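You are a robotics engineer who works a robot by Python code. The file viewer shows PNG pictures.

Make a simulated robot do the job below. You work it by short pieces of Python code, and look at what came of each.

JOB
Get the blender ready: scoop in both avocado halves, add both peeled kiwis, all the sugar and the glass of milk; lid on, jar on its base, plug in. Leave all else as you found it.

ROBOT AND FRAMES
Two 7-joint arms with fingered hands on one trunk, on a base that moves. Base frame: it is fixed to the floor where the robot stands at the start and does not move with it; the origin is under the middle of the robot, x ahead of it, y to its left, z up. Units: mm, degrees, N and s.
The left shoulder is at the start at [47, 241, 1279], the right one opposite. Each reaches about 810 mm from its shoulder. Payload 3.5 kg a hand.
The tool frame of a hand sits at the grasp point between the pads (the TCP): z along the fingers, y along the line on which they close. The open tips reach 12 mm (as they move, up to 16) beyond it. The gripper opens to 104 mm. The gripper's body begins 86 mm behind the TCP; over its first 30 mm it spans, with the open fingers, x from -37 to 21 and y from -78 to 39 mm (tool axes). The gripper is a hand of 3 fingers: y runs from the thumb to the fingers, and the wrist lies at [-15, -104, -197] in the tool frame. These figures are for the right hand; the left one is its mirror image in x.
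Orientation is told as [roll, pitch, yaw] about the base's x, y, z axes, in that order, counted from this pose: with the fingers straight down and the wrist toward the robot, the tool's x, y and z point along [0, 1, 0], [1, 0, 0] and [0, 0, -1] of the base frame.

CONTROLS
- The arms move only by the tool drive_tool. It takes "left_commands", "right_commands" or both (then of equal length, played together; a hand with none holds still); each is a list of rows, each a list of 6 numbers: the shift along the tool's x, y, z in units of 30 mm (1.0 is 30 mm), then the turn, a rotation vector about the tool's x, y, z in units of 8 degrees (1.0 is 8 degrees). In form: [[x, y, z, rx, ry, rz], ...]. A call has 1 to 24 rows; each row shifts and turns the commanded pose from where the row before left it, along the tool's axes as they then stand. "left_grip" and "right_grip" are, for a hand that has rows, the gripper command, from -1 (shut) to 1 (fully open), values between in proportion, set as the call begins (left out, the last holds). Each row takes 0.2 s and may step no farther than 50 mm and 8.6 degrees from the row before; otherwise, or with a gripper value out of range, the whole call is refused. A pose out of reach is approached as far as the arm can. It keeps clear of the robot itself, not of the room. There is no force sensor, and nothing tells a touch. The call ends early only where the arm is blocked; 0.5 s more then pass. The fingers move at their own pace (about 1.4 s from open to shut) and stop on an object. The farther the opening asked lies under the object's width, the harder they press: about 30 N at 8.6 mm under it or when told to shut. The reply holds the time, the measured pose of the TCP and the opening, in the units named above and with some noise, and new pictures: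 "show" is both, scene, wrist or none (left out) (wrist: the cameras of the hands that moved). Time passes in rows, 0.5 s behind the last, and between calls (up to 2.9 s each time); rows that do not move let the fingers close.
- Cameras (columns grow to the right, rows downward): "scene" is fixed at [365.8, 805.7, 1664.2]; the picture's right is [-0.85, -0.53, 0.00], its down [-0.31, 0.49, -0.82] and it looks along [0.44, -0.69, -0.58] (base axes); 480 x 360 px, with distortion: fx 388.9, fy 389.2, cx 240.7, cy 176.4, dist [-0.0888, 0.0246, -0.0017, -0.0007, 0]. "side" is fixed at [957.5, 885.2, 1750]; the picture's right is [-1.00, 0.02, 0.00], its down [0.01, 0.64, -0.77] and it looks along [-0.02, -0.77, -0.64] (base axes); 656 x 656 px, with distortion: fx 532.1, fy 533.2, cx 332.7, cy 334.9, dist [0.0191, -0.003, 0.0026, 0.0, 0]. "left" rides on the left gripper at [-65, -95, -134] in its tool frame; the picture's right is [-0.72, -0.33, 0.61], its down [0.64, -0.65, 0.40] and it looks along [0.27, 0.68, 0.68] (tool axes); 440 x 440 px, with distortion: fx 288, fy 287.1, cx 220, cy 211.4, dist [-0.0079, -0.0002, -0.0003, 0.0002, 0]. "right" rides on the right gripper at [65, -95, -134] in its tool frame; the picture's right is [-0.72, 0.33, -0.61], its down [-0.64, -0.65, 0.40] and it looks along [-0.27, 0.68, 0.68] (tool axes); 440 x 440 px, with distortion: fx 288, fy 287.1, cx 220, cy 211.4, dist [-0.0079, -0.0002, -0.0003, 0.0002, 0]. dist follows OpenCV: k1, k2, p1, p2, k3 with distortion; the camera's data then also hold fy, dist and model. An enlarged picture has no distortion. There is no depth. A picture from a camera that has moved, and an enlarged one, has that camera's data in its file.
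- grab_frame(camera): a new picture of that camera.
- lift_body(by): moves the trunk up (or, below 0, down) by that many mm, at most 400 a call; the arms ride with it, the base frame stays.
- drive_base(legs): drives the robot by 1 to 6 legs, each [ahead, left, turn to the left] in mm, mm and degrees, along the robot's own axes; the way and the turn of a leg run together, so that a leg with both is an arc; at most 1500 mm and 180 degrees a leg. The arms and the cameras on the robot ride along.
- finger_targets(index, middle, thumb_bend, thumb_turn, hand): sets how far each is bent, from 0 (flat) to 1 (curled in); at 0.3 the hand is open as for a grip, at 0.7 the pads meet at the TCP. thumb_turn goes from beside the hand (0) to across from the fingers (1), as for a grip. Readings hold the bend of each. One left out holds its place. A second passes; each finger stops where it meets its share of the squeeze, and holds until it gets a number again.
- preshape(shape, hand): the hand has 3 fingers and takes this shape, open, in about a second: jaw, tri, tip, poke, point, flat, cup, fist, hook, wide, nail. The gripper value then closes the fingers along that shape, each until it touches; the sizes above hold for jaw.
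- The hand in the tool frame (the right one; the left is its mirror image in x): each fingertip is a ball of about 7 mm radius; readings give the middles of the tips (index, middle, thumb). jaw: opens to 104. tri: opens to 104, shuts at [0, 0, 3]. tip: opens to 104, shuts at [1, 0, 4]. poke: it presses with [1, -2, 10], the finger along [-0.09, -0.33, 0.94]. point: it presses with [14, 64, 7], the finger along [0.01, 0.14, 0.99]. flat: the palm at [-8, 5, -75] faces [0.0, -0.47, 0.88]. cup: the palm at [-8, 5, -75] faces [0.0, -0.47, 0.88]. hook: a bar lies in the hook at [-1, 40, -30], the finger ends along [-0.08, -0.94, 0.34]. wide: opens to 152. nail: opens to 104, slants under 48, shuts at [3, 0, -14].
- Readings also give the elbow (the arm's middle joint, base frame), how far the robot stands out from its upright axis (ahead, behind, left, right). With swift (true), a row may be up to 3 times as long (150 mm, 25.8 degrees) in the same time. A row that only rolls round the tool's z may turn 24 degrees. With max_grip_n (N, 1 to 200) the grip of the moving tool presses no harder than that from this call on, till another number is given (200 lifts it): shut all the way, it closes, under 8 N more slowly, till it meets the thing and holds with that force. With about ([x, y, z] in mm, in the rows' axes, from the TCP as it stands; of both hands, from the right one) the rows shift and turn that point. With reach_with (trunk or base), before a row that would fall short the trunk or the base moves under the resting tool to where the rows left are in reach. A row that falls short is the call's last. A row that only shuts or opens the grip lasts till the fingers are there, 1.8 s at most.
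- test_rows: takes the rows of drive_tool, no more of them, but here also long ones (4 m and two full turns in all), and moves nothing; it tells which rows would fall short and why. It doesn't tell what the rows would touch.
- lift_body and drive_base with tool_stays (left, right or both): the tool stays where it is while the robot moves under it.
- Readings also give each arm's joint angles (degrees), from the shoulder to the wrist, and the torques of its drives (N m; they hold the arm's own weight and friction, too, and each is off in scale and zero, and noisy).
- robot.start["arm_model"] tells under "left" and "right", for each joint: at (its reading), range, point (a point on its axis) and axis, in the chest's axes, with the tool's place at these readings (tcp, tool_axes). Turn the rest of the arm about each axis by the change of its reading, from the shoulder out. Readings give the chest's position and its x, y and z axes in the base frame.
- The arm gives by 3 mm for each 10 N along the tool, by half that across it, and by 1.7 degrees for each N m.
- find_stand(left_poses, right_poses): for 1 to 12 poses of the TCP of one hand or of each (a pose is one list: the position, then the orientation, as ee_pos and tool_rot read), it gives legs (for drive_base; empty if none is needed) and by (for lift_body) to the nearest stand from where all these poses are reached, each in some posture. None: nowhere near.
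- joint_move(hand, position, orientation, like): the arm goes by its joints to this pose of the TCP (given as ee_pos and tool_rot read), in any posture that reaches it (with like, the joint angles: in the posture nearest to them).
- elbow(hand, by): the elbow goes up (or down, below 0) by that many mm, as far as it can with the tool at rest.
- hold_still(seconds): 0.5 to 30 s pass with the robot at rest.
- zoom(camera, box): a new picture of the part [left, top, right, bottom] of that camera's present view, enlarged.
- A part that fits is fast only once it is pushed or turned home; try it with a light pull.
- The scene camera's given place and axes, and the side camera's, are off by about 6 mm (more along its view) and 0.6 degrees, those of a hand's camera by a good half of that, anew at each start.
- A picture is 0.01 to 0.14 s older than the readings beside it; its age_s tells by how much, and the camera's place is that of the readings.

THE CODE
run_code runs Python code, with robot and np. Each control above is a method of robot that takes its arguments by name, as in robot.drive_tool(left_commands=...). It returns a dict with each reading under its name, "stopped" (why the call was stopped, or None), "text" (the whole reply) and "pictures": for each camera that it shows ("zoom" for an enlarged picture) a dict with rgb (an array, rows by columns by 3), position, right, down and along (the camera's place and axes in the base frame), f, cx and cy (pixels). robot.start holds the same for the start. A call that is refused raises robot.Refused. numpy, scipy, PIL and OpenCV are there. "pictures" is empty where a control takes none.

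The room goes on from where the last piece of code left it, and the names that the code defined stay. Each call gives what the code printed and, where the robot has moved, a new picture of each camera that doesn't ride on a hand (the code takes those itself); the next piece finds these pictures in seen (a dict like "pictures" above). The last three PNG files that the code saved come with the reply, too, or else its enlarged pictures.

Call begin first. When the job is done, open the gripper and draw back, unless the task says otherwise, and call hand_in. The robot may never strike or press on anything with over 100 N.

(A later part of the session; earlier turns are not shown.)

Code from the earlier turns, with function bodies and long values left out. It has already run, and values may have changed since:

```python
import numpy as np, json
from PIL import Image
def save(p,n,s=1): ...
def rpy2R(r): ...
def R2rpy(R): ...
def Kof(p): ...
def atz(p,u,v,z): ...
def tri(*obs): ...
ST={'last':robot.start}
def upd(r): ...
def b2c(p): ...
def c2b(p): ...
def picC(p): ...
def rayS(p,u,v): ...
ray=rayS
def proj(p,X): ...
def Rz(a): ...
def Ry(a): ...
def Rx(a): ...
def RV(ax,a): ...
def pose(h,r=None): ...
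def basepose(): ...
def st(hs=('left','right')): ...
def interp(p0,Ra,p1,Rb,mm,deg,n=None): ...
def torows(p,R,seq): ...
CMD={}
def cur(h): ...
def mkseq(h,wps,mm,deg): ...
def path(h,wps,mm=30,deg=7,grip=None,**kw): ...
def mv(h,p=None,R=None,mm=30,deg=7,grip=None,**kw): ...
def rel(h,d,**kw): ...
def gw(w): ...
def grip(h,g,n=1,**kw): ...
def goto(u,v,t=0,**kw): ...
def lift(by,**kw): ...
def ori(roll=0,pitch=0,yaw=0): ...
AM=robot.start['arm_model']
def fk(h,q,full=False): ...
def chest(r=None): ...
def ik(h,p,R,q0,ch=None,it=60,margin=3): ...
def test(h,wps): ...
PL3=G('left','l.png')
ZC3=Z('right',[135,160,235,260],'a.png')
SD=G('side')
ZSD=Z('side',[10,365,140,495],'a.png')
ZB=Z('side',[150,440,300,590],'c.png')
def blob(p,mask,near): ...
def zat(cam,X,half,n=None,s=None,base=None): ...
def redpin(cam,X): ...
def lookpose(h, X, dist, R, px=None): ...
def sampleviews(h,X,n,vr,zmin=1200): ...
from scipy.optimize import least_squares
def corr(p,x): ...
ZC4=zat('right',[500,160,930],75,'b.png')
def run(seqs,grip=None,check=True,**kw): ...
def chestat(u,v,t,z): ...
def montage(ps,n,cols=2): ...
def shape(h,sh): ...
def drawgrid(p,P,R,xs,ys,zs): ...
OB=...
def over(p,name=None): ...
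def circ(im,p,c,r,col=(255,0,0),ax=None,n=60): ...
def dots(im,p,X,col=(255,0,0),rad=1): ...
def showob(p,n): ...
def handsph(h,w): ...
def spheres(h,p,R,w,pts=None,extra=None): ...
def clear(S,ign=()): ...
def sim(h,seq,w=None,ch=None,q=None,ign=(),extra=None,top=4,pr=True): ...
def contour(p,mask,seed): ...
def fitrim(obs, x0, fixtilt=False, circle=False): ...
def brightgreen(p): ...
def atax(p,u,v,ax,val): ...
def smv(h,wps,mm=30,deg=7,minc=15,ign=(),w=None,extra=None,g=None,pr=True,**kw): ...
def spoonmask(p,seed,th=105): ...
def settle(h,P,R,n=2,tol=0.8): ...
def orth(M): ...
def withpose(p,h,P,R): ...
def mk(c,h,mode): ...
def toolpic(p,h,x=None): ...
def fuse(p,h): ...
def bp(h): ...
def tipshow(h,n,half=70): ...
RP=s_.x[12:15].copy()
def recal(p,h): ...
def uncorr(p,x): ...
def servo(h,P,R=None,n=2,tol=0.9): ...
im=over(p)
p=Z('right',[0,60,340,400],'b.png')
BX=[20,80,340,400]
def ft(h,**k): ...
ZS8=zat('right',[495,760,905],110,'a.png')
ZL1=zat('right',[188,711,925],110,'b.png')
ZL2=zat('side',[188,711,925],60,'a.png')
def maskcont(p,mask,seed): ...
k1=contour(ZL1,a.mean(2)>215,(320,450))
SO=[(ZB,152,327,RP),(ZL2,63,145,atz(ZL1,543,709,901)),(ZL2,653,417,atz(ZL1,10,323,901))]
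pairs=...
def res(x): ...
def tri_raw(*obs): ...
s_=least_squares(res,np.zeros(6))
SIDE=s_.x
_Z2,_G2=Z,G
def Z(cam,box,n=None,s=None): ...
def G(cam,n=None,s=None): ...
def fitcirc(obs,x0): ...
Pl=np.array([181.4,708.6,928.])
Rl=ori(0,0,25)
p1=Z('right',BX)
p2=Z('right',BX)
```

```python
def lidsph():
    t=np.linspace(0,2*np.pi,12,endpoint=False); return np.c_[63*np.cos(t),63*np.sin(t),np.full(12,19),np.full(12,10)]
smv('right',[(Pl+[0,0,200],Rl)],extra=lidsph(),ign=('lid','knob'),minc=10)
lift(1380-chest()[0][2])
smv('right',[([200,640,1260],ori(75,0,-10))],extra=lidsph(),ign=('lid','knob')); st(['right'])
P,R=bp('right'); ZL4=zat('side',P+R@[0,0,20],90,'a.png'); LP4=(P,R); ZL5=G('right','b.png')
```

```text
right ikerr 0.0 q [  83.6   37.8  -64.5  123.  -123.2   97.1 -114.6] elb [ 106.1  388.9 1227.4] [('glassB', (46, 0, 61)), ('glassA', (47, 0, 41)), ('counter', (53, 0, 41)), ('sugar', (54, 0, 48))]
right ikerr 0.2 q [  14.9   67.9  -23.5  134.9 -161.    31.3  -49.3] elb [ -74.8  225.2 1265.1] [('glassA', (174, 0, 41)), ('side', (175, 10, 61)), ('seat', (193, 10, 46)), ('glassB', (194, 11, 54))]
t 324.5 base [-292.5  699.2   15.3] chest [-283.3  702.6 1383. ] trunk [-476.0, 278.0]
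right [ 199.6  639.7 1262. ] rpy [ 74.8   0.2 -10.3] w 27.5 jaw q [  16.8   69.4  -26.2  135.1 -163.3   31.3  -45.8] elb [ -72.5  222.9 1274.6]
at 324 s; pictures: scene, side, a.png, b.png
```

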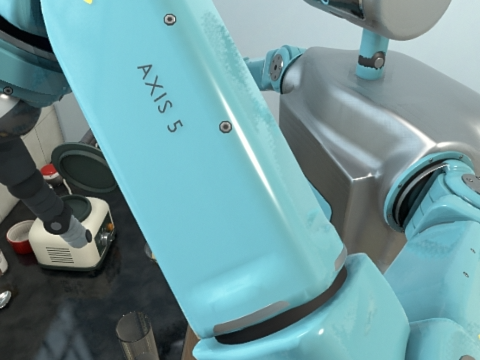

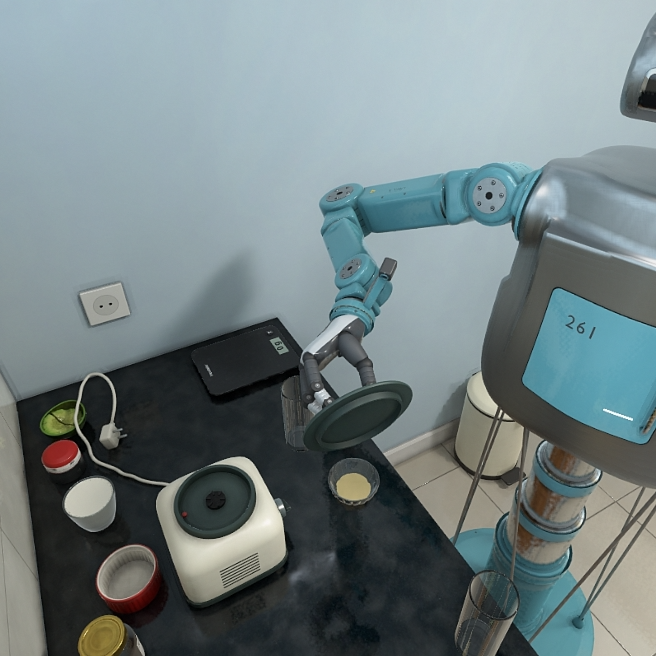

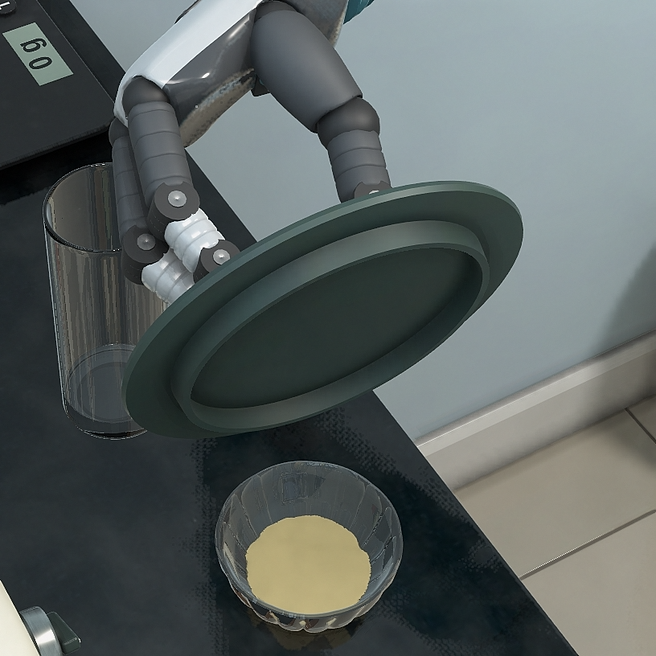

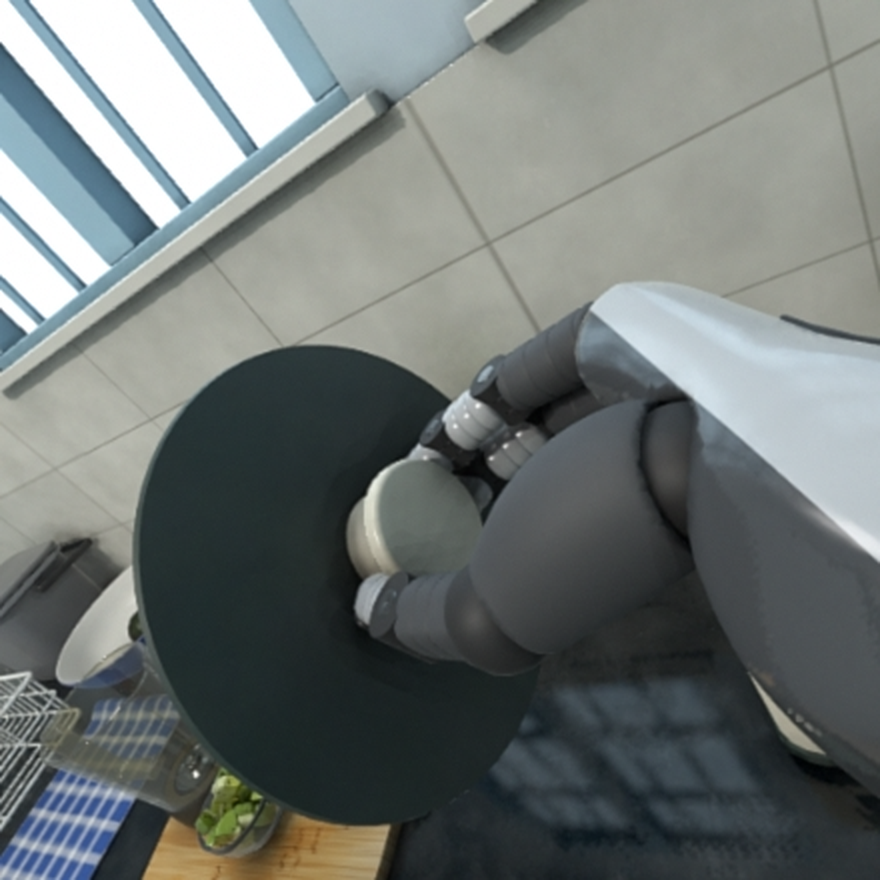

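```python
Rk=ori(0,0,15); Pk=np.array([300,262,928.])
smv('right',[([220,560,1230],ori(0,0,15))],extra=lidsph(),ign=('lid','knob'))
smv('right',[([300,262,1160],Rk)],extra=lidsph(),ign=('lid','knob')); st(['right'])
lift(1300-chest()[0][2],tool_stays='right')
sim('right',mkseq('right',[(Pk,Rk)],30,7),extra=lidsph(),ign=('lid','knob'))
p=G('right','b.png'); im=over(p); circ(im,p,[300,262,901],73); P,R=bp('right'); circ(im,p,P+R@[0,0,14.5],72.8,(0,255,0),R); Image.fromarray(im).save('b.png')
```

```text
right ikerr 0.1 q [  68.8   61.1  -53.2  122.8 -121.3   88.5 -126.5] elb [  21.4  275.  1333.6] [('glassB', (158, 11, 48)), ('seat', (161, 7, 46)), ('side', (169, 1, 61)), ('base', (177, 5, 47))]
right ikerr 35.1 q [ 137.8   86.8 -144.    90.4  -97.2   44.9 -169. ] elb [ -80.9  197.8 1390.8] [('glassB', (96, 7, 51)), ('seat', (122, 6, 43)), ('base', (137, 9, 42)), ('side', (153, 10, 61))]
right hand would fall short: row 10, 11 (row 10: joint 7 at its end (1 is at the shoulder); short by 22.0 mm and 0.0 degrees; another posture of the arm reaches the last pose; with reach_with the robot looks for a place from which the rows are in reach)
right fingertips at the last pose, as now bent (base frame): [[1213.0, 178.0, 1157.0], [1223.0, 165.0, 1157.0], [1187.0, 143.0, 1158.0]]
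Traceback (most recent call last):
  File "code66", line 4, in <module>
    smv('right',[([300,262,1160],Rk)],extra=lidsph(),ign=('lid','knob')); st(['right'])
    ~~~^^^^^^^^^^^^^^^^^^^^^^^^^^^^^^^^^^^^^^^^^^^^^^^^^^^^^^^^^^^^^^^^^
  File "code28", line 8, in smv
    return run({h:seq},{h:g},**kw)
  File "code22", line 11, in run
    if 'would fall short' in t: print(t); raise RuntimeError('would fall short')
                                          ^^^^^^^^^^^^^^^^^^^^^^^^^^^^^^^^^^^^^^
RuntimeError: would fall short
at 327 s; pictures: scene, side
```

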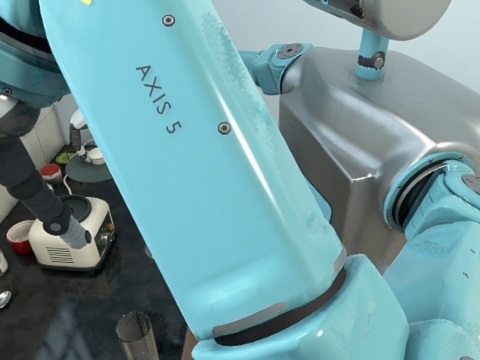

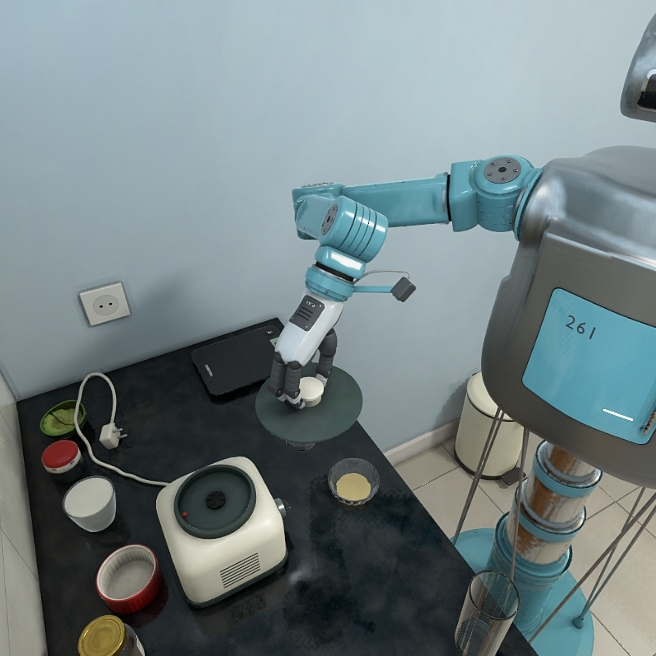

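```python
Rk=ori(0,0,-5); Pk=np.array([310,250,928.])
smv('right',[([310,250,1160],Rk)],extra=lidsph(),ign=('lid','knob')); st(['right'])
lift(1300-chest()[0][2],tool_stays='right')
sim('right',mkseq('right',[(Pk,Rk)],30,7),extra=lidsph(),ign=('lid','knob'))
p=G('right','b.png'); im=over(p); P,R=bp('right'); circ(im,p,P+R@[0,0,14.5],72.8,(0,255,0),R); Image.fromarray(im).save('b.png')
p=G('side'); im=over(p); circ(im,p,[310,250,901],73); Image.fromarray(im).save('a.png')
```

```text
right ikerr 0.0 q [  51.9   84.7  -51.1   84.9 -107.6   54.4 -155.8] elb [ -72.   202.2 1364.2] [('glassB', (100, 7, 51)), ('seat', (122, 7, 42)), ('base', (139, 9, 42)), ('side', (156, 10, 61))]
  dev right [-2.9  0.4  0.6] 0.3
t 330.2 base [-292.5  699.2   15.3] chest [-283.2  702.7 1383. ] trunk [-476.0, 278.0]
right [ 307.1  250.4 1160.6] rpy [ 0.2  0.2 -5.2] w 26.5 jaw q [  50.7   85.   -49.8   85.3 -107.4   54.7 -155.6] elb [ -73.4  202.7 1364.1]
right ikerr 0.0 q [  44.7   78.9  -64.7   77.6 -114.4   31.7 -147.7] elb [ -48.1  215.4 1241.9] [('counter', (-1, 7, 41)), ('glassB', (37, 7, 39)), ('base', (76, 7, 41)), ('seat', (122, 3, 41))]
at 332 s; pictures: scene, side, b.png, a.png
```

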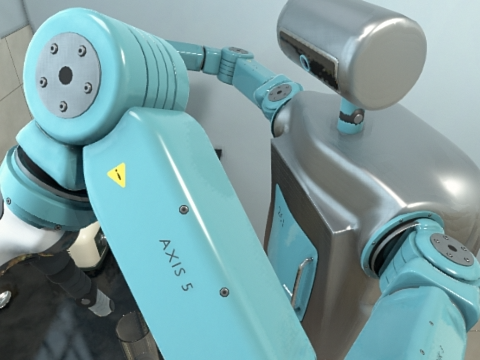

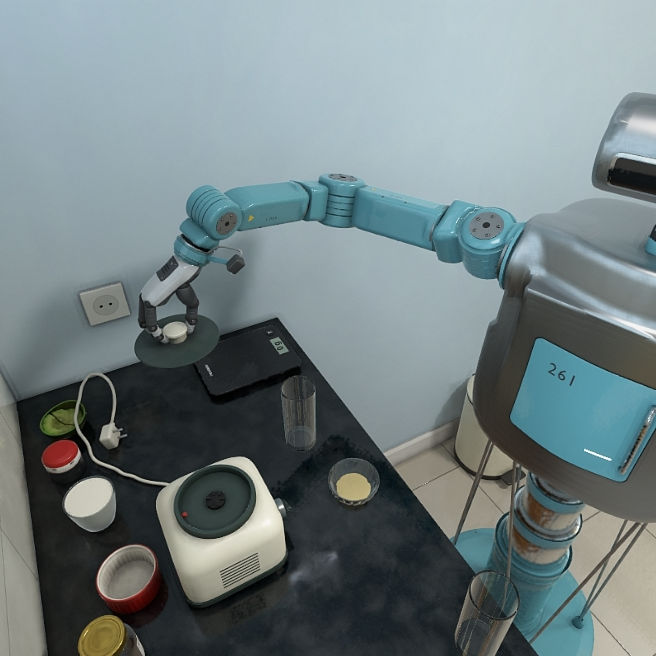

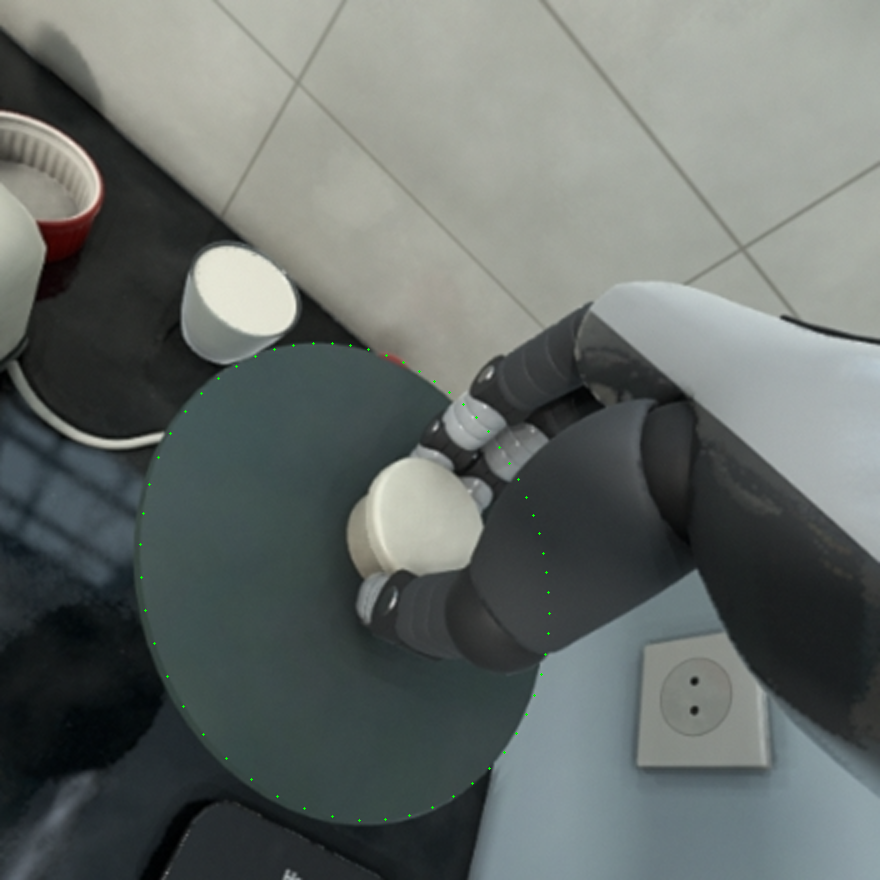

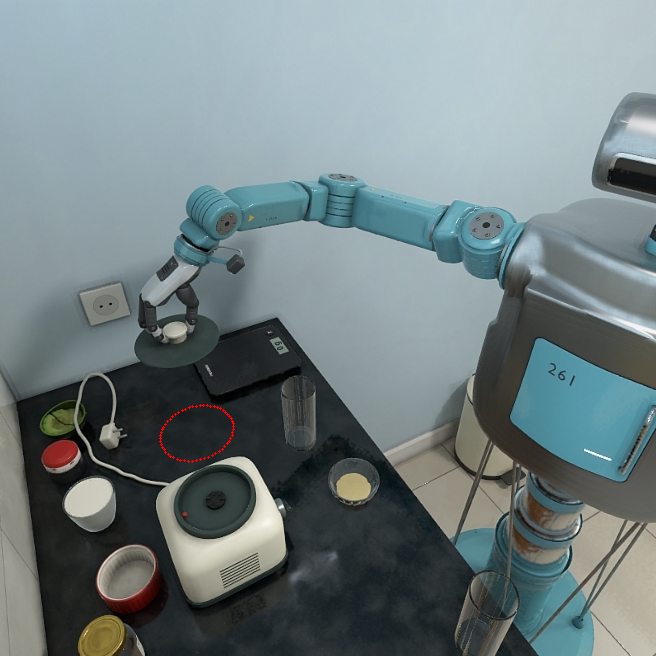

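```python
ZSO2=Z('right',[305,305,395,395],'b.png')
smv('right',[(Pk+[0,0,30],Rk)],extra=lidsph(),ign=('lid','knob'),minc=10)
smv('right',[(Pk+[0,0,-0.5],Rk)],mm=6,ign=('lid','knob'),minc=10); print(bp('right')[0])
grip('right',gw(64),n=4); rel('right',[0,0,30],mm=10)
OB['lid']=[310,250,73,914]; OB['knob']=[310,250,21,937]
smv('right',[([310,250,1170],Rk)],minc=10); zat('side',[310,250,920],90,'a.png');
```

```text
right ikerr 0.0 q [  46.7   81.7  -63.3   81.1 -112.8   35.4 -148.5] elb [ -54.5  209.7 1255.3] [('counter', (29, 6, 41)), ('glassB', (48, 6, 39)), ('base', (76, 6, 41)), ('seat', (122, 3, 41))]
right ikerr 0.1 q [  43.    78.7  -62.6   77.5 -114.6   32.  -148. ] elb [ -48.8  215.5 1240.1] [('counter', (16, 5, 9)), ('glassB', (37, 5, 39)), ('base', (112, 5, 39)), ('seat', (148, 5, 39))]
[308.5 249.3 927.4]
right ikerr 0.0 q [  64.4   85.7  -44.9   86.4 -105.7   70.7 -159.7] elb [ -62.3  202.9 1293.8] [('knob', (39, 0, 9)), ('lid', (59, 0, 9)), ('glassB', (65, 0, 39)), ('counter', (73, 0, 9))]
  dev right [-2.9 -2.1  0.9] 0.3
at 341 s; pictures: scene, side, b.png, a.png
```

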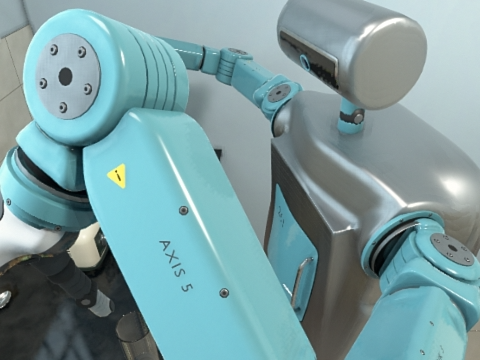

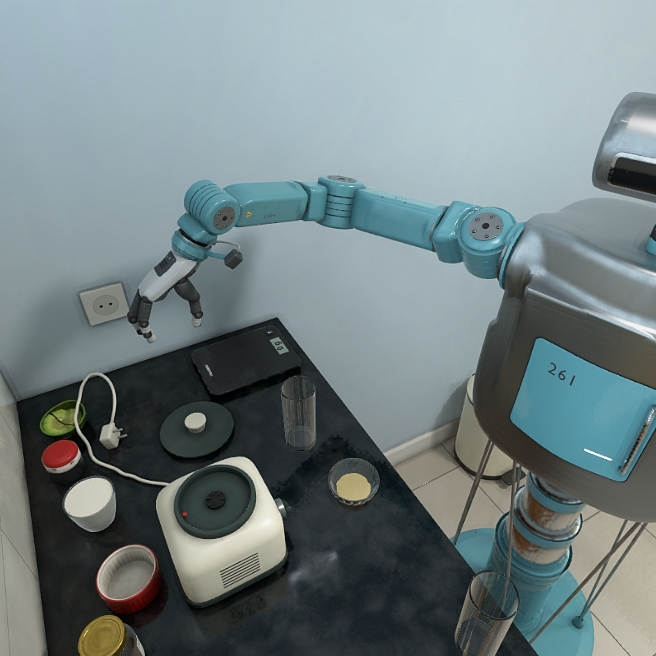

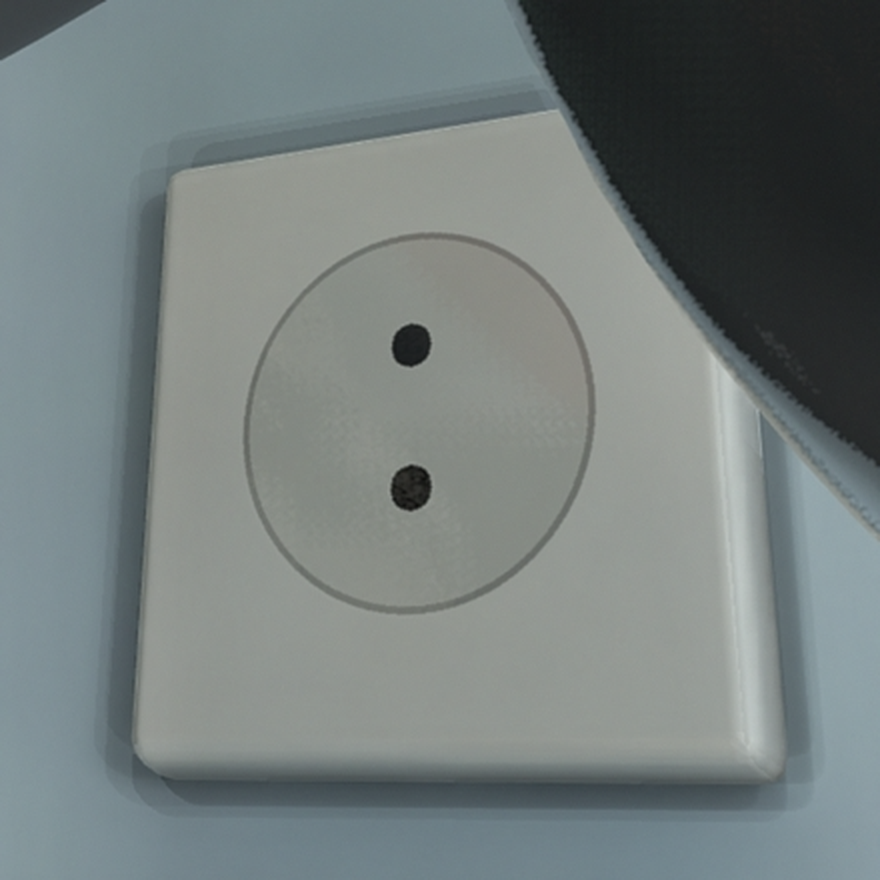

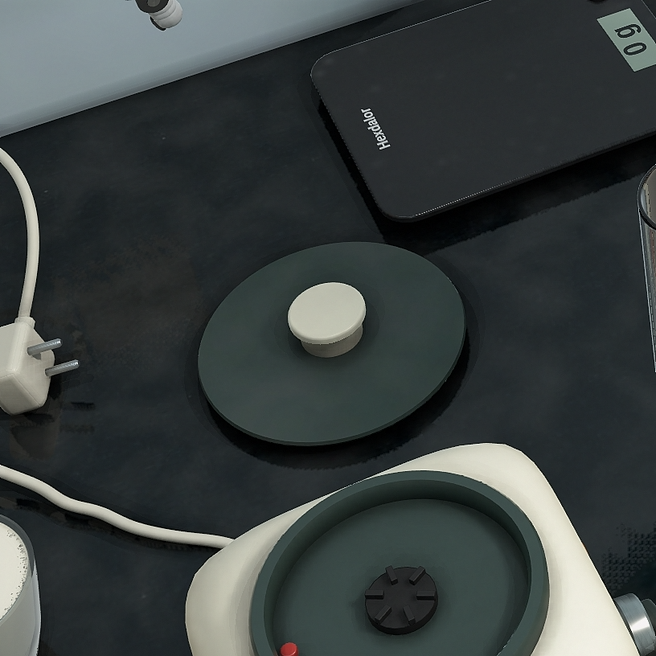

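```python
smv('right',[([200,450,1200],ori(0,0,5))])
r=upd(robot.drive_base(legs=[[0,0,37]])); CMD.clear()
smv('right',[([390,690,1120],ori(0,0,0))],g=gw(24)); lift(1265-chest()[0][2],tool_stays='right'); st(['right'])
T0=atz(ZS8,229,262,902); T1=atz(ZS8,495,515,913); sd_=T1-T0; sd_[2]=0; print(T0,T1,np.linalg.norm(sd_)); sd_/=np.linalg.norm(sd_); yaw=np.degrees(np.arctan2(sd_[1],sd_[0]))+90; print(yaw)
Rb=ori(0,0,yaw); Pb=T0+sd_*88; Pb[2]=914
smv('right',[(Pb+[-10,0,70],Rb),(Pb+[0,0,20],Rb)],minc=10,w=24); servo('right',Pb+[0,0,20],n=1); rel('right',[0,0,-20],mm=6); print(bp('right')[0])
ps=[Z('right',BX)]
grip('right',-1,n=10,max_grip_n=6); print(ST['last']['right_gripper_width'],ST['last']['right_fingertips']); ps.append(Z('right',BX))
montage(ps,'a.png')
```

```text
right ikerr 0.0 q [  67.3   81.7  -39.3  128.  -107.9   89.5 -128.3] elb [ -46.1  211.  1289.5] [('glassB', (118, 4, 32)), ('side', (151, 3, 49)), ('seat', (159, 5, 9)), ('base', (172, 4, 9))]
right ikerr 0.0 q [  53.8   92.2  -47.1  111.7 -123.1   81.4 -105.5] elb [ 174.5  418.3 1305.2] [('base', (122, 6, 32)), ('seat', (134, 6, 32)), ('back', (164, 6, 13)), ('honey', (167, 6, 19))]
t 347.9 base [-293.8  700.5   52.6] chest [-275.6  722.6 1267. ] trunk [-359.0, 395.0]
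right [ 390.8  690.8 1120.1] rpy [-0.2  0.1 -0.2] w 23.0 jaw q [  58.5   92.8  -45.2  112.1 -120.4   85.8 -108.3] elb [ 174.7  421.3 1281.4]
[511.5 833.7 902. ] [491.1 720.4 913. ] 115.08906453839087
-10.207566775106187
right ikerr 0.0 q [  53.3   62.2  -52.8   70.2 -142.3   70.  -106. ] elb [ 210.7  540.1 1172. ] [('counter', (23, 7, 9)), ('back', (70, 7, 13)), ('honey', (86, 7, 12)), ('seat', (92, 7, 45))]
at [496.2 746.5 933.1] err [ 0.3 -0.6 -0.9]
[495.7 746.4 913.3]
0.0 [[6.3, 6.1, 3.0], [-11.4, 5.7, 2.8], [0.5, -2.6, 1.7]]
at 355 s; pictures: scene, side, a.png
```

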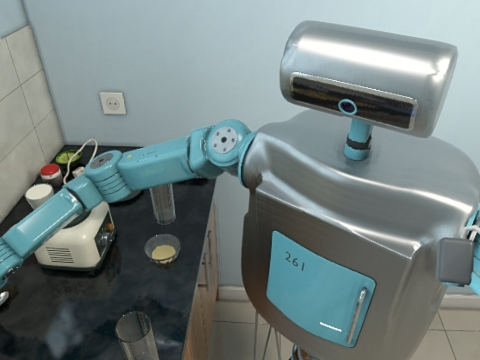

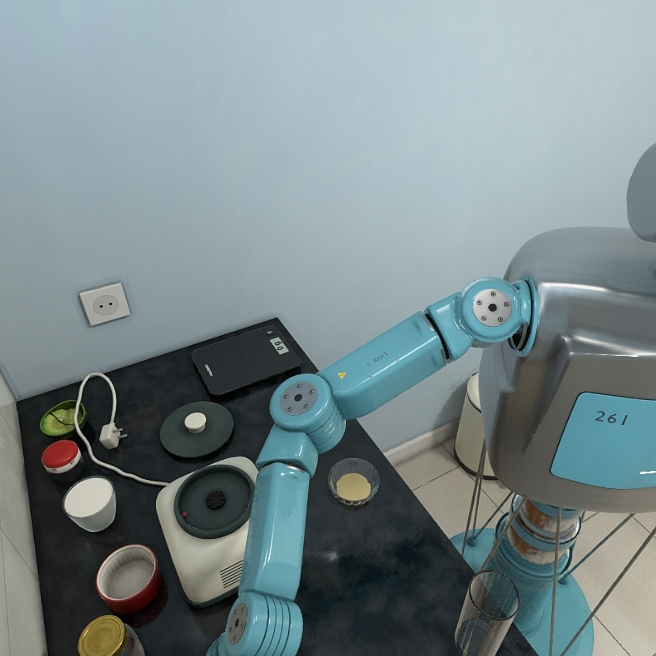

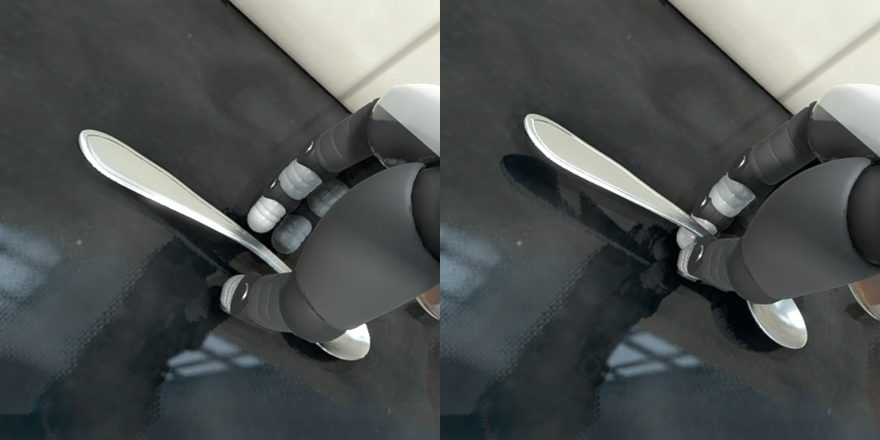

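```python
rel('right',[0,0,4],mm=4); ps=[]
zc=cur('right')[0][2]
for uv,yw in(((450,755),0),((390,755),10),((330,745),20)):
    smv('right',[([uv[0],uv[1],zc],ori(0,0,yw))],mm=8,deg=3,minc=-3); ps.append(Z('right',BX))
st(['right']); ps.append(G('scene',s=1)); montage(ps,'a.png')
```

```text
right ikerr 0.3 q [  46.4   68.3  -54.    84.4 -141.9   65.8 -103.7] elb [ 204.2  506.5 1176.9] [('counter', (6, 5, 9)), ('back', (83, 0, 13)), ('seat', (84, 1, 45)), ('base', (88, 0, 44))]
right ikerr 0.3 q [  40.8   76.2  -55.7  101.  -143.1   62.8  -99.8] elb [ 197.1  471.5 1197.9] [('counter', (6, 7, 9)), ('base', (86, 7, 36)), ('glassB', (87, 3, 49)), ('seat', (87, 0, 45))]
right ikerr 0.2 q [  35.6   84.2  -58.   115.2 -147.2   57.8  -95.9] elb [ 188.1  443.1 1226. ] [('counter', (6, 7, 9)), ('glassA', (60, 7, 39)), ('base', (81, 4, 36)), ('glassB', (92, 0, 49))]
t 361.6 base [-293.8  700.5   52.6] chest [-275.5  722.7 1267. ] trunk [-359.0, 395.0]
right [330.2 742.9 915.9] rpy [ 0.2 -0.2 19.9] w 0.0 jaw q [  35.    84.4  -57.9  115.2 -147.8   57.2  -95.2] elb [ 186.1  443.7 1227. ]
at 362 s; pictures: scene, side, a.png
```

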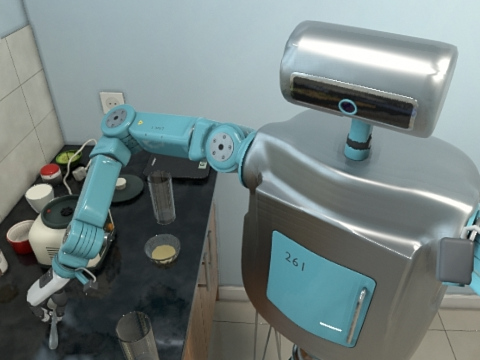

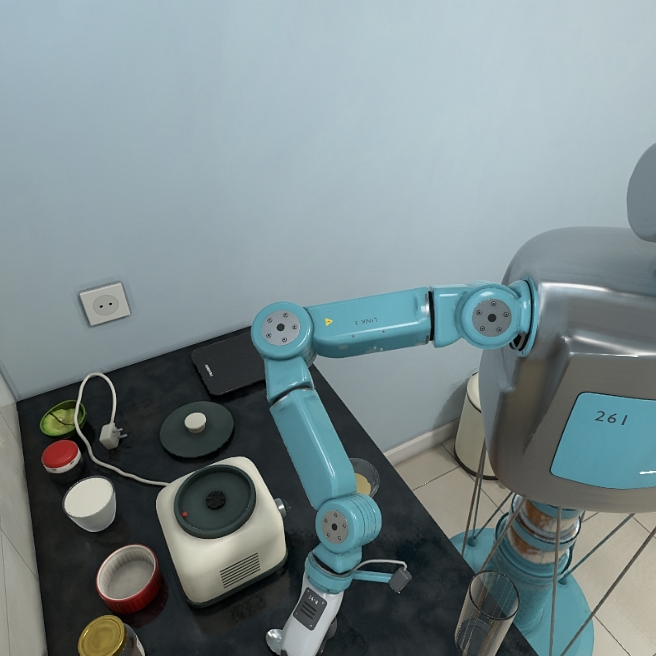

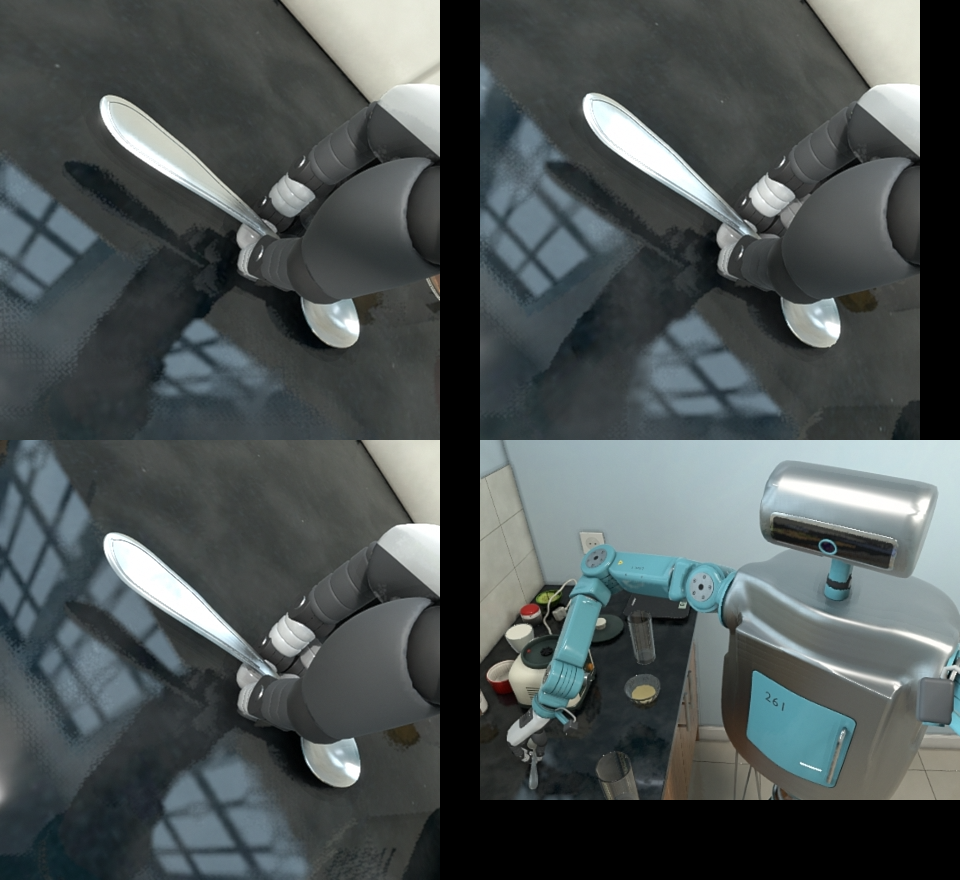

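```python
def handgap(Pl,Rl,wl,Pr,Rr,wr):
    A=spheres('left',Pl,Rl,wl); B=spheres('right',Pr,Rr,wr)
    D=np.linalg.norm(A[:,None,:3]-B[None,:,:3],axis=2)-A[:,3:4]-B[None,:,3]; i=np.unravel_index(D.argmin(),D.shape); return round(float(D.min()),1),i
psi=5; Pr_=np.array([85,680,922.]); Rr_=ori(0,0,psi)
for ds in(38,43,48):
  for pit in(15,30):
    Rl_=Rz(psi)@Rx(6)@ori(0,-(90-pit),0); Pl_=Pr_+Rz(psi)@[0,ds,11]; 
    print(ds,pit,handgap(Pl_,Rl_,24,Pr_,Rr_,0),sorted((round(v[0]),k,v[1]) for k,v in clear(spheres('left',Pl_,Rl_,24)).items())[:3])
Rl_=Rz(psi)@Rx(6)@ori(0,-70,0); Pl_=Pr_+Rz(psi)@[0,45,11]
for st_ in((-430,640,0,1320),(-450,620,0,1290),(-470,600,0,1300)):
    ch=chestat(*st_); print(st_)
    sim('left',interp(np.array([0,850,1200.]),ori(0,-30,0),Pl_+[-100,30,30],Rl_,30,7)+[(Pl_,Rl_)],24,ch)
    sim('right',interp(np.array([200,720,922.]),Rr_,Pr_,Rr_,30,7),0,ch,q=[60,40,-70,110,-140,80,-110])
```

```text
38 15 (2.7, (np.int64(2), np.int64(25))) [(2, 'counter', np.int64(29)), (84, 'glassA', np.int64(19)), (113, 'sugar', np.int64(7))]
38 30 (-3.2, (np.int64(1), np.int64(23))) [(7, 'counter', np.int64(32)), (83, 'glassA', np.int64(19)), (112, 'sugar', np.int64(6))]
43 15 (7.1, (np.int64(2), np.int64(25))) [(2, 'counter', np.int64(29)), (79, 'glassA', np.int64(19)), (118, 'sugar', np.int64(7))]
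43 30 (1.0, (np.int64(1), np.int64(23))) [(7, 'counter', np.int64(32)), (78, 'glassA', np.int64(19)), (117, 'sugar', np.int64(6))]
48 15 (11.7, (np.int64(2), np.int64(25))) [(2, 'counter', np.int64(29)), (75, 'glassA', np.int64(19)), (123, 'sugar', np.int64(6))]
48 30 (5.5, (np.int64(1), np.int64(23))) [(7, 'counter', np.int64(32)), (73, 'glassA', np.int64(19)), (122, 'sugar', np.int64(6))]
(-430, 640, 0, 1320)
left ikerr 59.1 q [  47.4   13.  -113.3   70.3  -57.6  -97.7  122.6] elb [-187.   922.5 1095.5] [('counter', (4, 9, 29)), ('glassA', (77, 9, 19)), ('sugar', (120, 9, 6)), ('base', (225, 9, 9))]
right ikerr 0.3 q [  59.7    4.7  -82.4   76.2 -158.7   72.3 -107.8] elb [-133.1  403.3 1154.1] [('counter', (11, 4, 9)), ('glassA', (37, 0, 39)), ('sugar', (66, 4, 13)), ('base', (121, 0, 10))]
(-450, 620, 0, 1290)
left ikerr 50.0 q [  54.1   17.9 -115.2   78.7  -54.6  -98.1  121. ] elb [-184.6  928.5 1089.6] [('counter', (4, 9, 29)), ('glassA', (77, 9, 19)), ('sugar', (120, 9, 6)), ('base', (225, 9, 9))]
right ikerr 13.3 q [  74.2    0.9  -95.7   71.9 -144.6   68.1 -100.1] elb [-119.7  403.2 1183.2] [('counter', (11, 4, 9)), ('glassA', (37, 0, 39)), ('sugar', (66, 4, 13)), ('base', (121, 0, 10))]
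(-470, 600, 0, 1300)
left ikerr 25.9 q [  56.7   17.2 -119.9   73.3  -50.1  -96.9  127.8] elb [-197.4  905.8 1108.8] [('counter', (4, 9, 29)), ('glassA', (77, 9, 19)), ('sugar', (120, 9, 6)), ('base', (225, 9, 9))]
right ikerr 46.8 q [  72.1   -5.7  -93.7   58.6 -144.4   63.5 -105.5] elb [-148.9  418.  1186.9] [('counter', (11, 4, 9)), ('glassA', (37, 0, 39)), ('sugar', (66, 4, 13)), ('base', (121, 0, 10))]
at 362 s; pictures: none, as the robot has not moved
```

```python
def jm(h,q):
    rg=np.array(AM[h]['range']); return float(np.minimum(q-rg[:,0],rg[:,1]-q).min())
def sols(h,p,R,ch=None,n=12,w=30,ign=(),margin=3):
    out=[]; rg=np.array(AM[h]['range']); g=np.random.default_rng(0)
    for i in range(n):
        q0=np.r_[g.uniform(0,110),g.uniform(10,100),g.uniform(-110,0),g.uniform(40,120),g.uniform(rg[4:,0],rg[4:,1])*.8]
        q,e,ea,pts=ik(h,p,R,q0,ch,margin=margin)
        if e<1 and ea<.5:
            c=clear(spheres(h,p,R,w,pts)[41:],ign); out.append((round(jm(h,q)),round(min(v[0] for v in c.values())),q,pts[3]))
    return sorted(out,key=lambda x:-x[0])
for st_ in((-430,640,0,1290),(-430,560,0,1290),(-420,640,15,1290),(-400,640,30,1290),(-400,700,-15,1290)):
    ch=chestat(*st_); print(st_)
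    for h,p,R in(('left',Pl_,Rl_),('right',Pr_,Rr_)):
        for s in sols(h,p,R,ch,n=10)[:3]: print('  ',h,*s)
st()
```

```text
(-430, 640, 0, 1290)
   left 36 93 [ 14.4  12.6 -55.3  80.3  77.9  61.5 -69.8] [-313.3  923.5  996.8]
   left 28 93 [   6.     5.1  -39.9   80.3 -118.4  -50.3  115.2] [-350.5  889.2  987.4]
   left 24 93 [ 42.2  18.9 -99.   80.3 111.5  91.1 -67.3] [-204.5  951.2 1054. ]
   right 25 164 [  82.9    4.2 -108.5   81.5 -138.8   65.3  -88.3] [ -87.6  404.6 1220.8]
   right 8 164 [  63.7    6.1  -82.7   81.5 -155.6   76.5 -106.7] [-119.5  395.9 1138.7]
   right 7 164 [  62.1    5.9  -80.5   81.6 -157.1   77.3 -108.3] [-123.4  396.8 1132.1]
(-430, 560, 0, 1290)
   left 41 93 [  4.6  17.6 -38.5  86.9  67.7  49.4 -60.8] [-357.7  874.6  995.9]
   left 25 93 [  43.3   31.3 -100.5   86.9  110.6   90.   -61.5] [-214.6  933.1 1074.3]
   left 16 93 [  -4.1    0.7  -15.4   86.9 -147.8  -33.6  139. ] [-398.2  796.5  986. ]
   right 12 164 [  67.7   -9.7  -87.6   63.1 -152.3   72.7 -104. ] [-120.4  398.5 1159.4]
   right 11 164 [  82.4  -12.  -110.4   63.1 -132.6   63.   -90.4] [-101.4  408.7 1220.3]
   right 10 164 [  66.5   -9.7  -86.    63.2 -153.8   73.2 -105. ] [-122.6  398.6 1155.2]
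(-420, 640, 15, 1290)
   left 28 93 [  43.1    5.3 -100.9   68.8  107.8   80.   -63.7] [-256.4  932.7 1049.9]
   left 26 93 [ 23.1   3.3 -67.6  68.8  77.6  58.3 -64.8] [-329.1  903.9 1006. ]
   left 25 93 [  20.6    2.2  -63.4   68.8 -106.9  -55.5  116.1] [-337.8  896.3 1002.4]
   right 19 148 [  81.9   24.6 -107.5  101.  -144.6   75.1  -77.2] [ -18.2  394.7 1219.9]
   right 8 130 [  63.    26.3  -83.8  101.  -155.7   84.3  -93.4] [ -48.5  378.9 1145.2]
   right 6 131 [  59.5   25.8  -79.3  101.  -158.    85.7  -96.6] [ -56.2  379.  1131.7]
(-400, 640, 30, 1290)
   left 17 93 [ 28.9  -6.1 -81.4  58.9  78.7  57.2 -58.8] [-338.1  884.1 1020.8]
   left 16 93 [  42.    -6.7 -104.6   59.   102.8   71.3  -58.7] [-295.   905.9 1050.6]
   left 16 93 [  25.9   -6.7  -76.1   58.9 -107.3  -54.   122.2] [-347.   876.  1016.1]
   right 25 130 [  84.9   42.3 -115.   119.3   32.1  -82.   118. ] [  57.   413.8 1238.4]
   right 17 135 [  87.3   41.4 -117.9  119.3 -147.1   80.8  -60.2] [  58.9  418.7 1246.6]
   right 14 110 [  77.7   44.3 -106.3  119.3 -150.4   85.1  -67.2] [  49.9  401.6 1214.5]
(-400, 700, -15, 1290)
   left 34 93 [ 11.   17.7 -60.8  87.9  85.   80.8 -78.7] [-226.7  973.   997.5]
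   left 10 93 [ -12.   -12.7  -14.6   88.  -148.8  -45.4  125.3] [-363.7  863.1  999.7]
   left 7 92 [ 37.4  22.3 -98.8  87.9 112.3 107.7 -74.6] [-119.   965.  1044.1]
   right 21 164 [  81.4   -1.8 -107.9   81.4 -139.7   61.3  -96.6] [-125.7  415.7 1214.1]
   right 7 164 [  60.5   -0.   -81.7   81.4 -156.7   73.3 -117.4] [-164.3  417.5 1125.3]
   right 6 164 [  59.3   -0.2  -80.2   81.4 -157.8   73.8 -118.7] [-167.1  419.2 1120.7]
t 361.6 base [-293.8  700.5   52.6] chest [-275.5  722.7 1267. ] trunk [-359.0, 395.0]
left [-209.9 1223.7 1355.2] rpy [ 0.   0.2 57.8] w 99.3 jaw q [ 112.8   43.5  -55.1   97.6   76.1 -115.2   50.9] elb [-471.8 1177.5 1354.5]
right [330.2 742.9 915.9] rpy [ 0.2 -0.2 19.9] w 0.0 jaw q [  35.    84.4  -57.9  115.2 -147.8   57.2  -95.2] elb [ 186.1  443.7 1227. ]
at 362 s; pictures: none, as the robot has not moved
```

```python
smv('right',[([270,720,zc+4],ori(0,0,15))],mm=8,deg=3,minc=-3)
lift(1295-chest()[0][2],tool_stays='right'); st(['right']); ps=[Z('right',BX)]
r=upd(robot.drive_base(legs=[[0,0,-22]],tool_stays='right')); CMD.clear(); st(['right']); ps.append(Z('right',BX))
smv('right',[([190,700,921],ori(0,0,15))],mm=8,deg=3,minc=-3); st(['right']); ps.append(Z('right',BX))
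montage(ps,'a.png')
```

```text
right ikerr 0.1 q [  31.5   89.1  -60.4  129.7 -154.4   66.5  -79.7] elb [ 181.8  428.9 1245. ] [('counter', (6, 0, 9)), ('glassA', (39, 8, 39)), ('base', (82, 0, 36)), ('glassB', (111, 0, 47))]
t 365.0 base [-293.8  700.5   52.6] chest [-278.   718.7 1291.3] trunk [-387.0, 367.0]
right [270.7 719.4 921.1] rpy [-0.1 -0.2 15.2] w 0.0 jaw q [  28.4   85.9  -61.1  126.1 -158.2   65.1  -78.8] elb [ 180.3  434.4 1252.9]
t 368.7 base [-292.1  699.2   30.8] chest [-272.   713.  1289.4] trunk [-384.0, 370.0]
right [270.9 721.8 920.8] rpy [ 0.2 -0.1 15.2] w 0.0 jaw q [  46.2   50.3  -62.   108.2 -155.5   74.6 -108.1] elb [ 107.7  407.3 1141. ]
right ikerr 0.1 q [  45.1   56.3  -70.8  125.8 -161.    82.2  -94.6] elb [ 101.6  380.6 1151.1] [('counter', (9, 0, 19)), ('glassB', (23, 5, 49)), ('glassA', (38, 0, 39)), ('base', (92, 0, 33))]
t 371.8 base [-292.1  699.2   30.8] chest [-272.   713.  1289.4] trunk [-384.0, 370.0]
right [190.2 701.7 920.3] rpy [ 0.2 -0.1 15.2] w 0.0 jaw q [  39.5   54.9  -64.4  125.6 -162.4   83.   -98. ] elb [  93.5  377.8 1138.7]
at 372 s; pictures: scene, side, a.png
```

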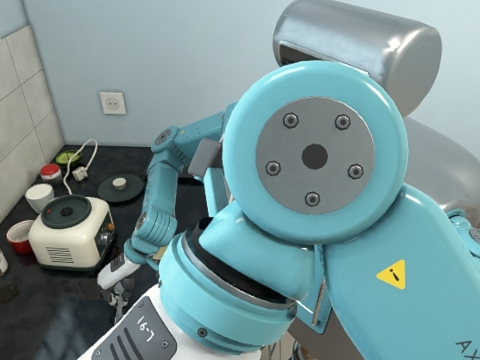

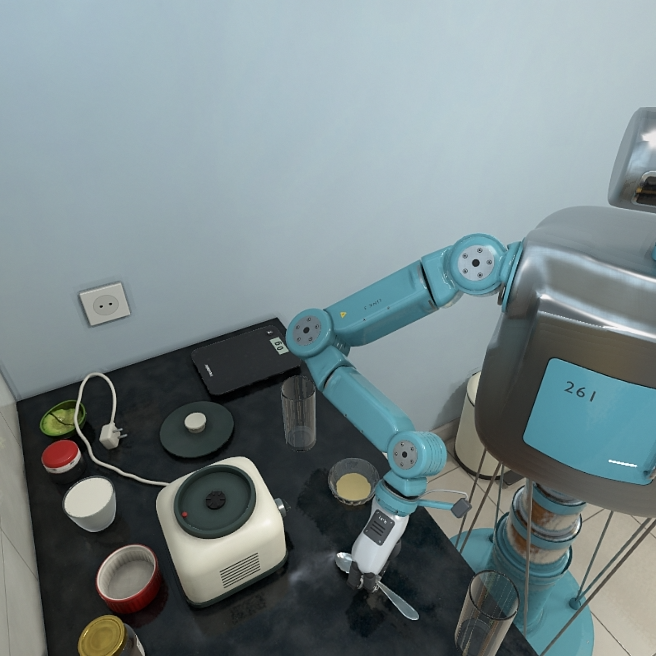

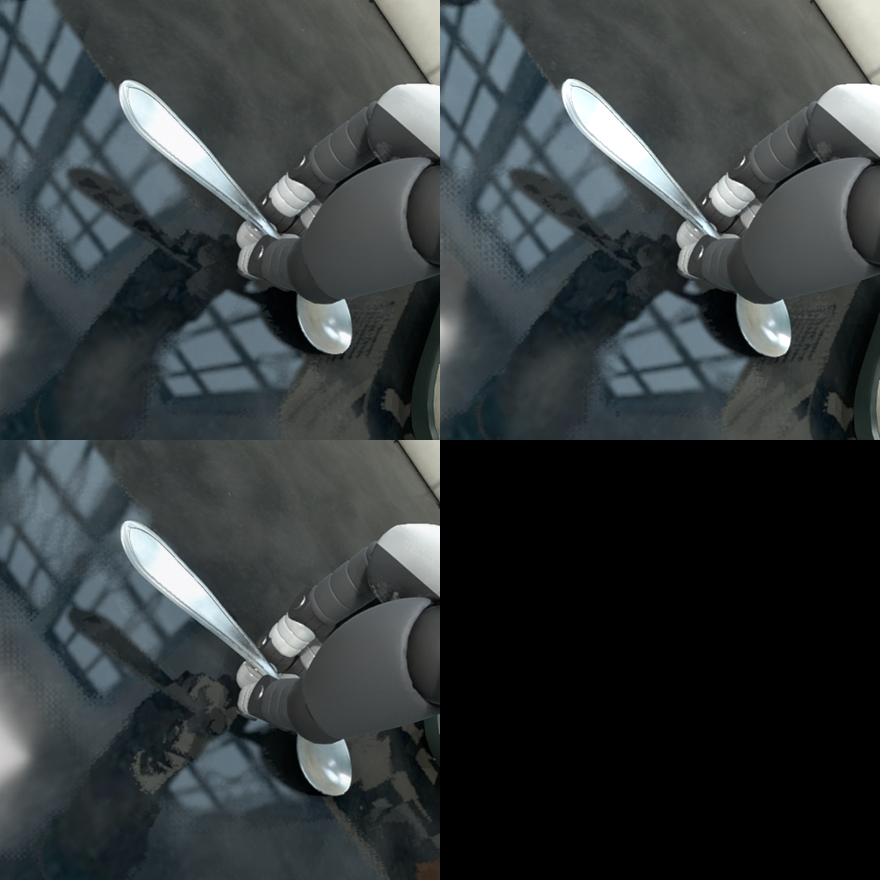

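```python
def elbow(h,by):
    r=upd(robot.elbow(hand=h,by=float(by))); CMD.pop(h,None); return r
elbow('right',80); st(['right'])
b=basepose(); d=Rz(-b[2])@np.array([-360-b[0],690-b[1],0])
r=upd(robot.drive_base(legs=[[float(d[0]),float(d[1]),0]],tool_stays='right')); CMD.clear(); st(['right']); ps=[Z('right',BX)]
smv('right',[([110,680,921],ori(0,0,8))],mm=8,deg=3,minc=-3); st(['right']); ps.append(Z('right',BX))
goto(-410,670,5,tool_stays='right'); st(); ps.append(Z('right',BX))
montage(ps,'a.png')
```

```text
t 373.2 base [-292.1  699.2   30.8] chest [-271.9  713.1 1289.3] trunk [-384.0, 370.0]
right [190.2 701.6 920.1] rpy [ 0.2 -0.1 15.1] w 0.0 jaw q [  73.4   57.  -103.8  125.9 -157.    76.2  -78.8] elb [ 133.9  397.6 1214.7]
t 375.3 base [-358.7  687.9   30.7] chest [-338.8  703.4 1288.4] trunk [-383.0, 371.0]
right [191.7 701.4 920.3] rpy [ 0.2 -0.1 15.2] w 0.0 jaw q [  76.    55.7 -101.3  112.4 -150.2   66.4  -87.8] elb [  75.3  398.7 1219.7]
right ikerr 0.2 q [  71.3   56.4 -102.6  128.7 -157.1   83.8  -72.1] elb [  70.1  392.2 1207.3] [('counter', (9, 0, 19)), ('glassA', (65, 0, 39)), ('sugar', (67, 10, 16)), ('glassB', (97, 10, 49))]
t 377.7 base [-359.   687.9   30.7] chest [-340.4  704.  1287.6] trunk [-383.0, 371.0]
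right [109.5 679.4 923.6] rpy [ 0.  -0.1  8. ] w 0.0 jaw q [  70.8   56.5 -102.   129.  -157.2   84.2  -72.5] elb [  69.8  389.1 1205.1]
t 383.3 base [-410.2  675.6    4.6] chest [-387.5  674.3 1287. ] trunk [-382.0, 372.0]
left [  32.4  964.4 1383.2] rpy [ 0.2  0.3 10.4] w 99.3 jaw q [ 112.8   42.2  -54.8   95.1   75.3 -115.9   49.5] elb [-182.4 1121.7 1378. ]
right [108.1 678.1 922.5] rpy [-0.2  0.1  7.8] w 0.0 jaw q [  77.1   19.   -99.5   91.7 -145.    68.9  -94.8] elb [ -60.3  391.7 1196. ]
at 383 s; pictures: scene, side, a.png
```

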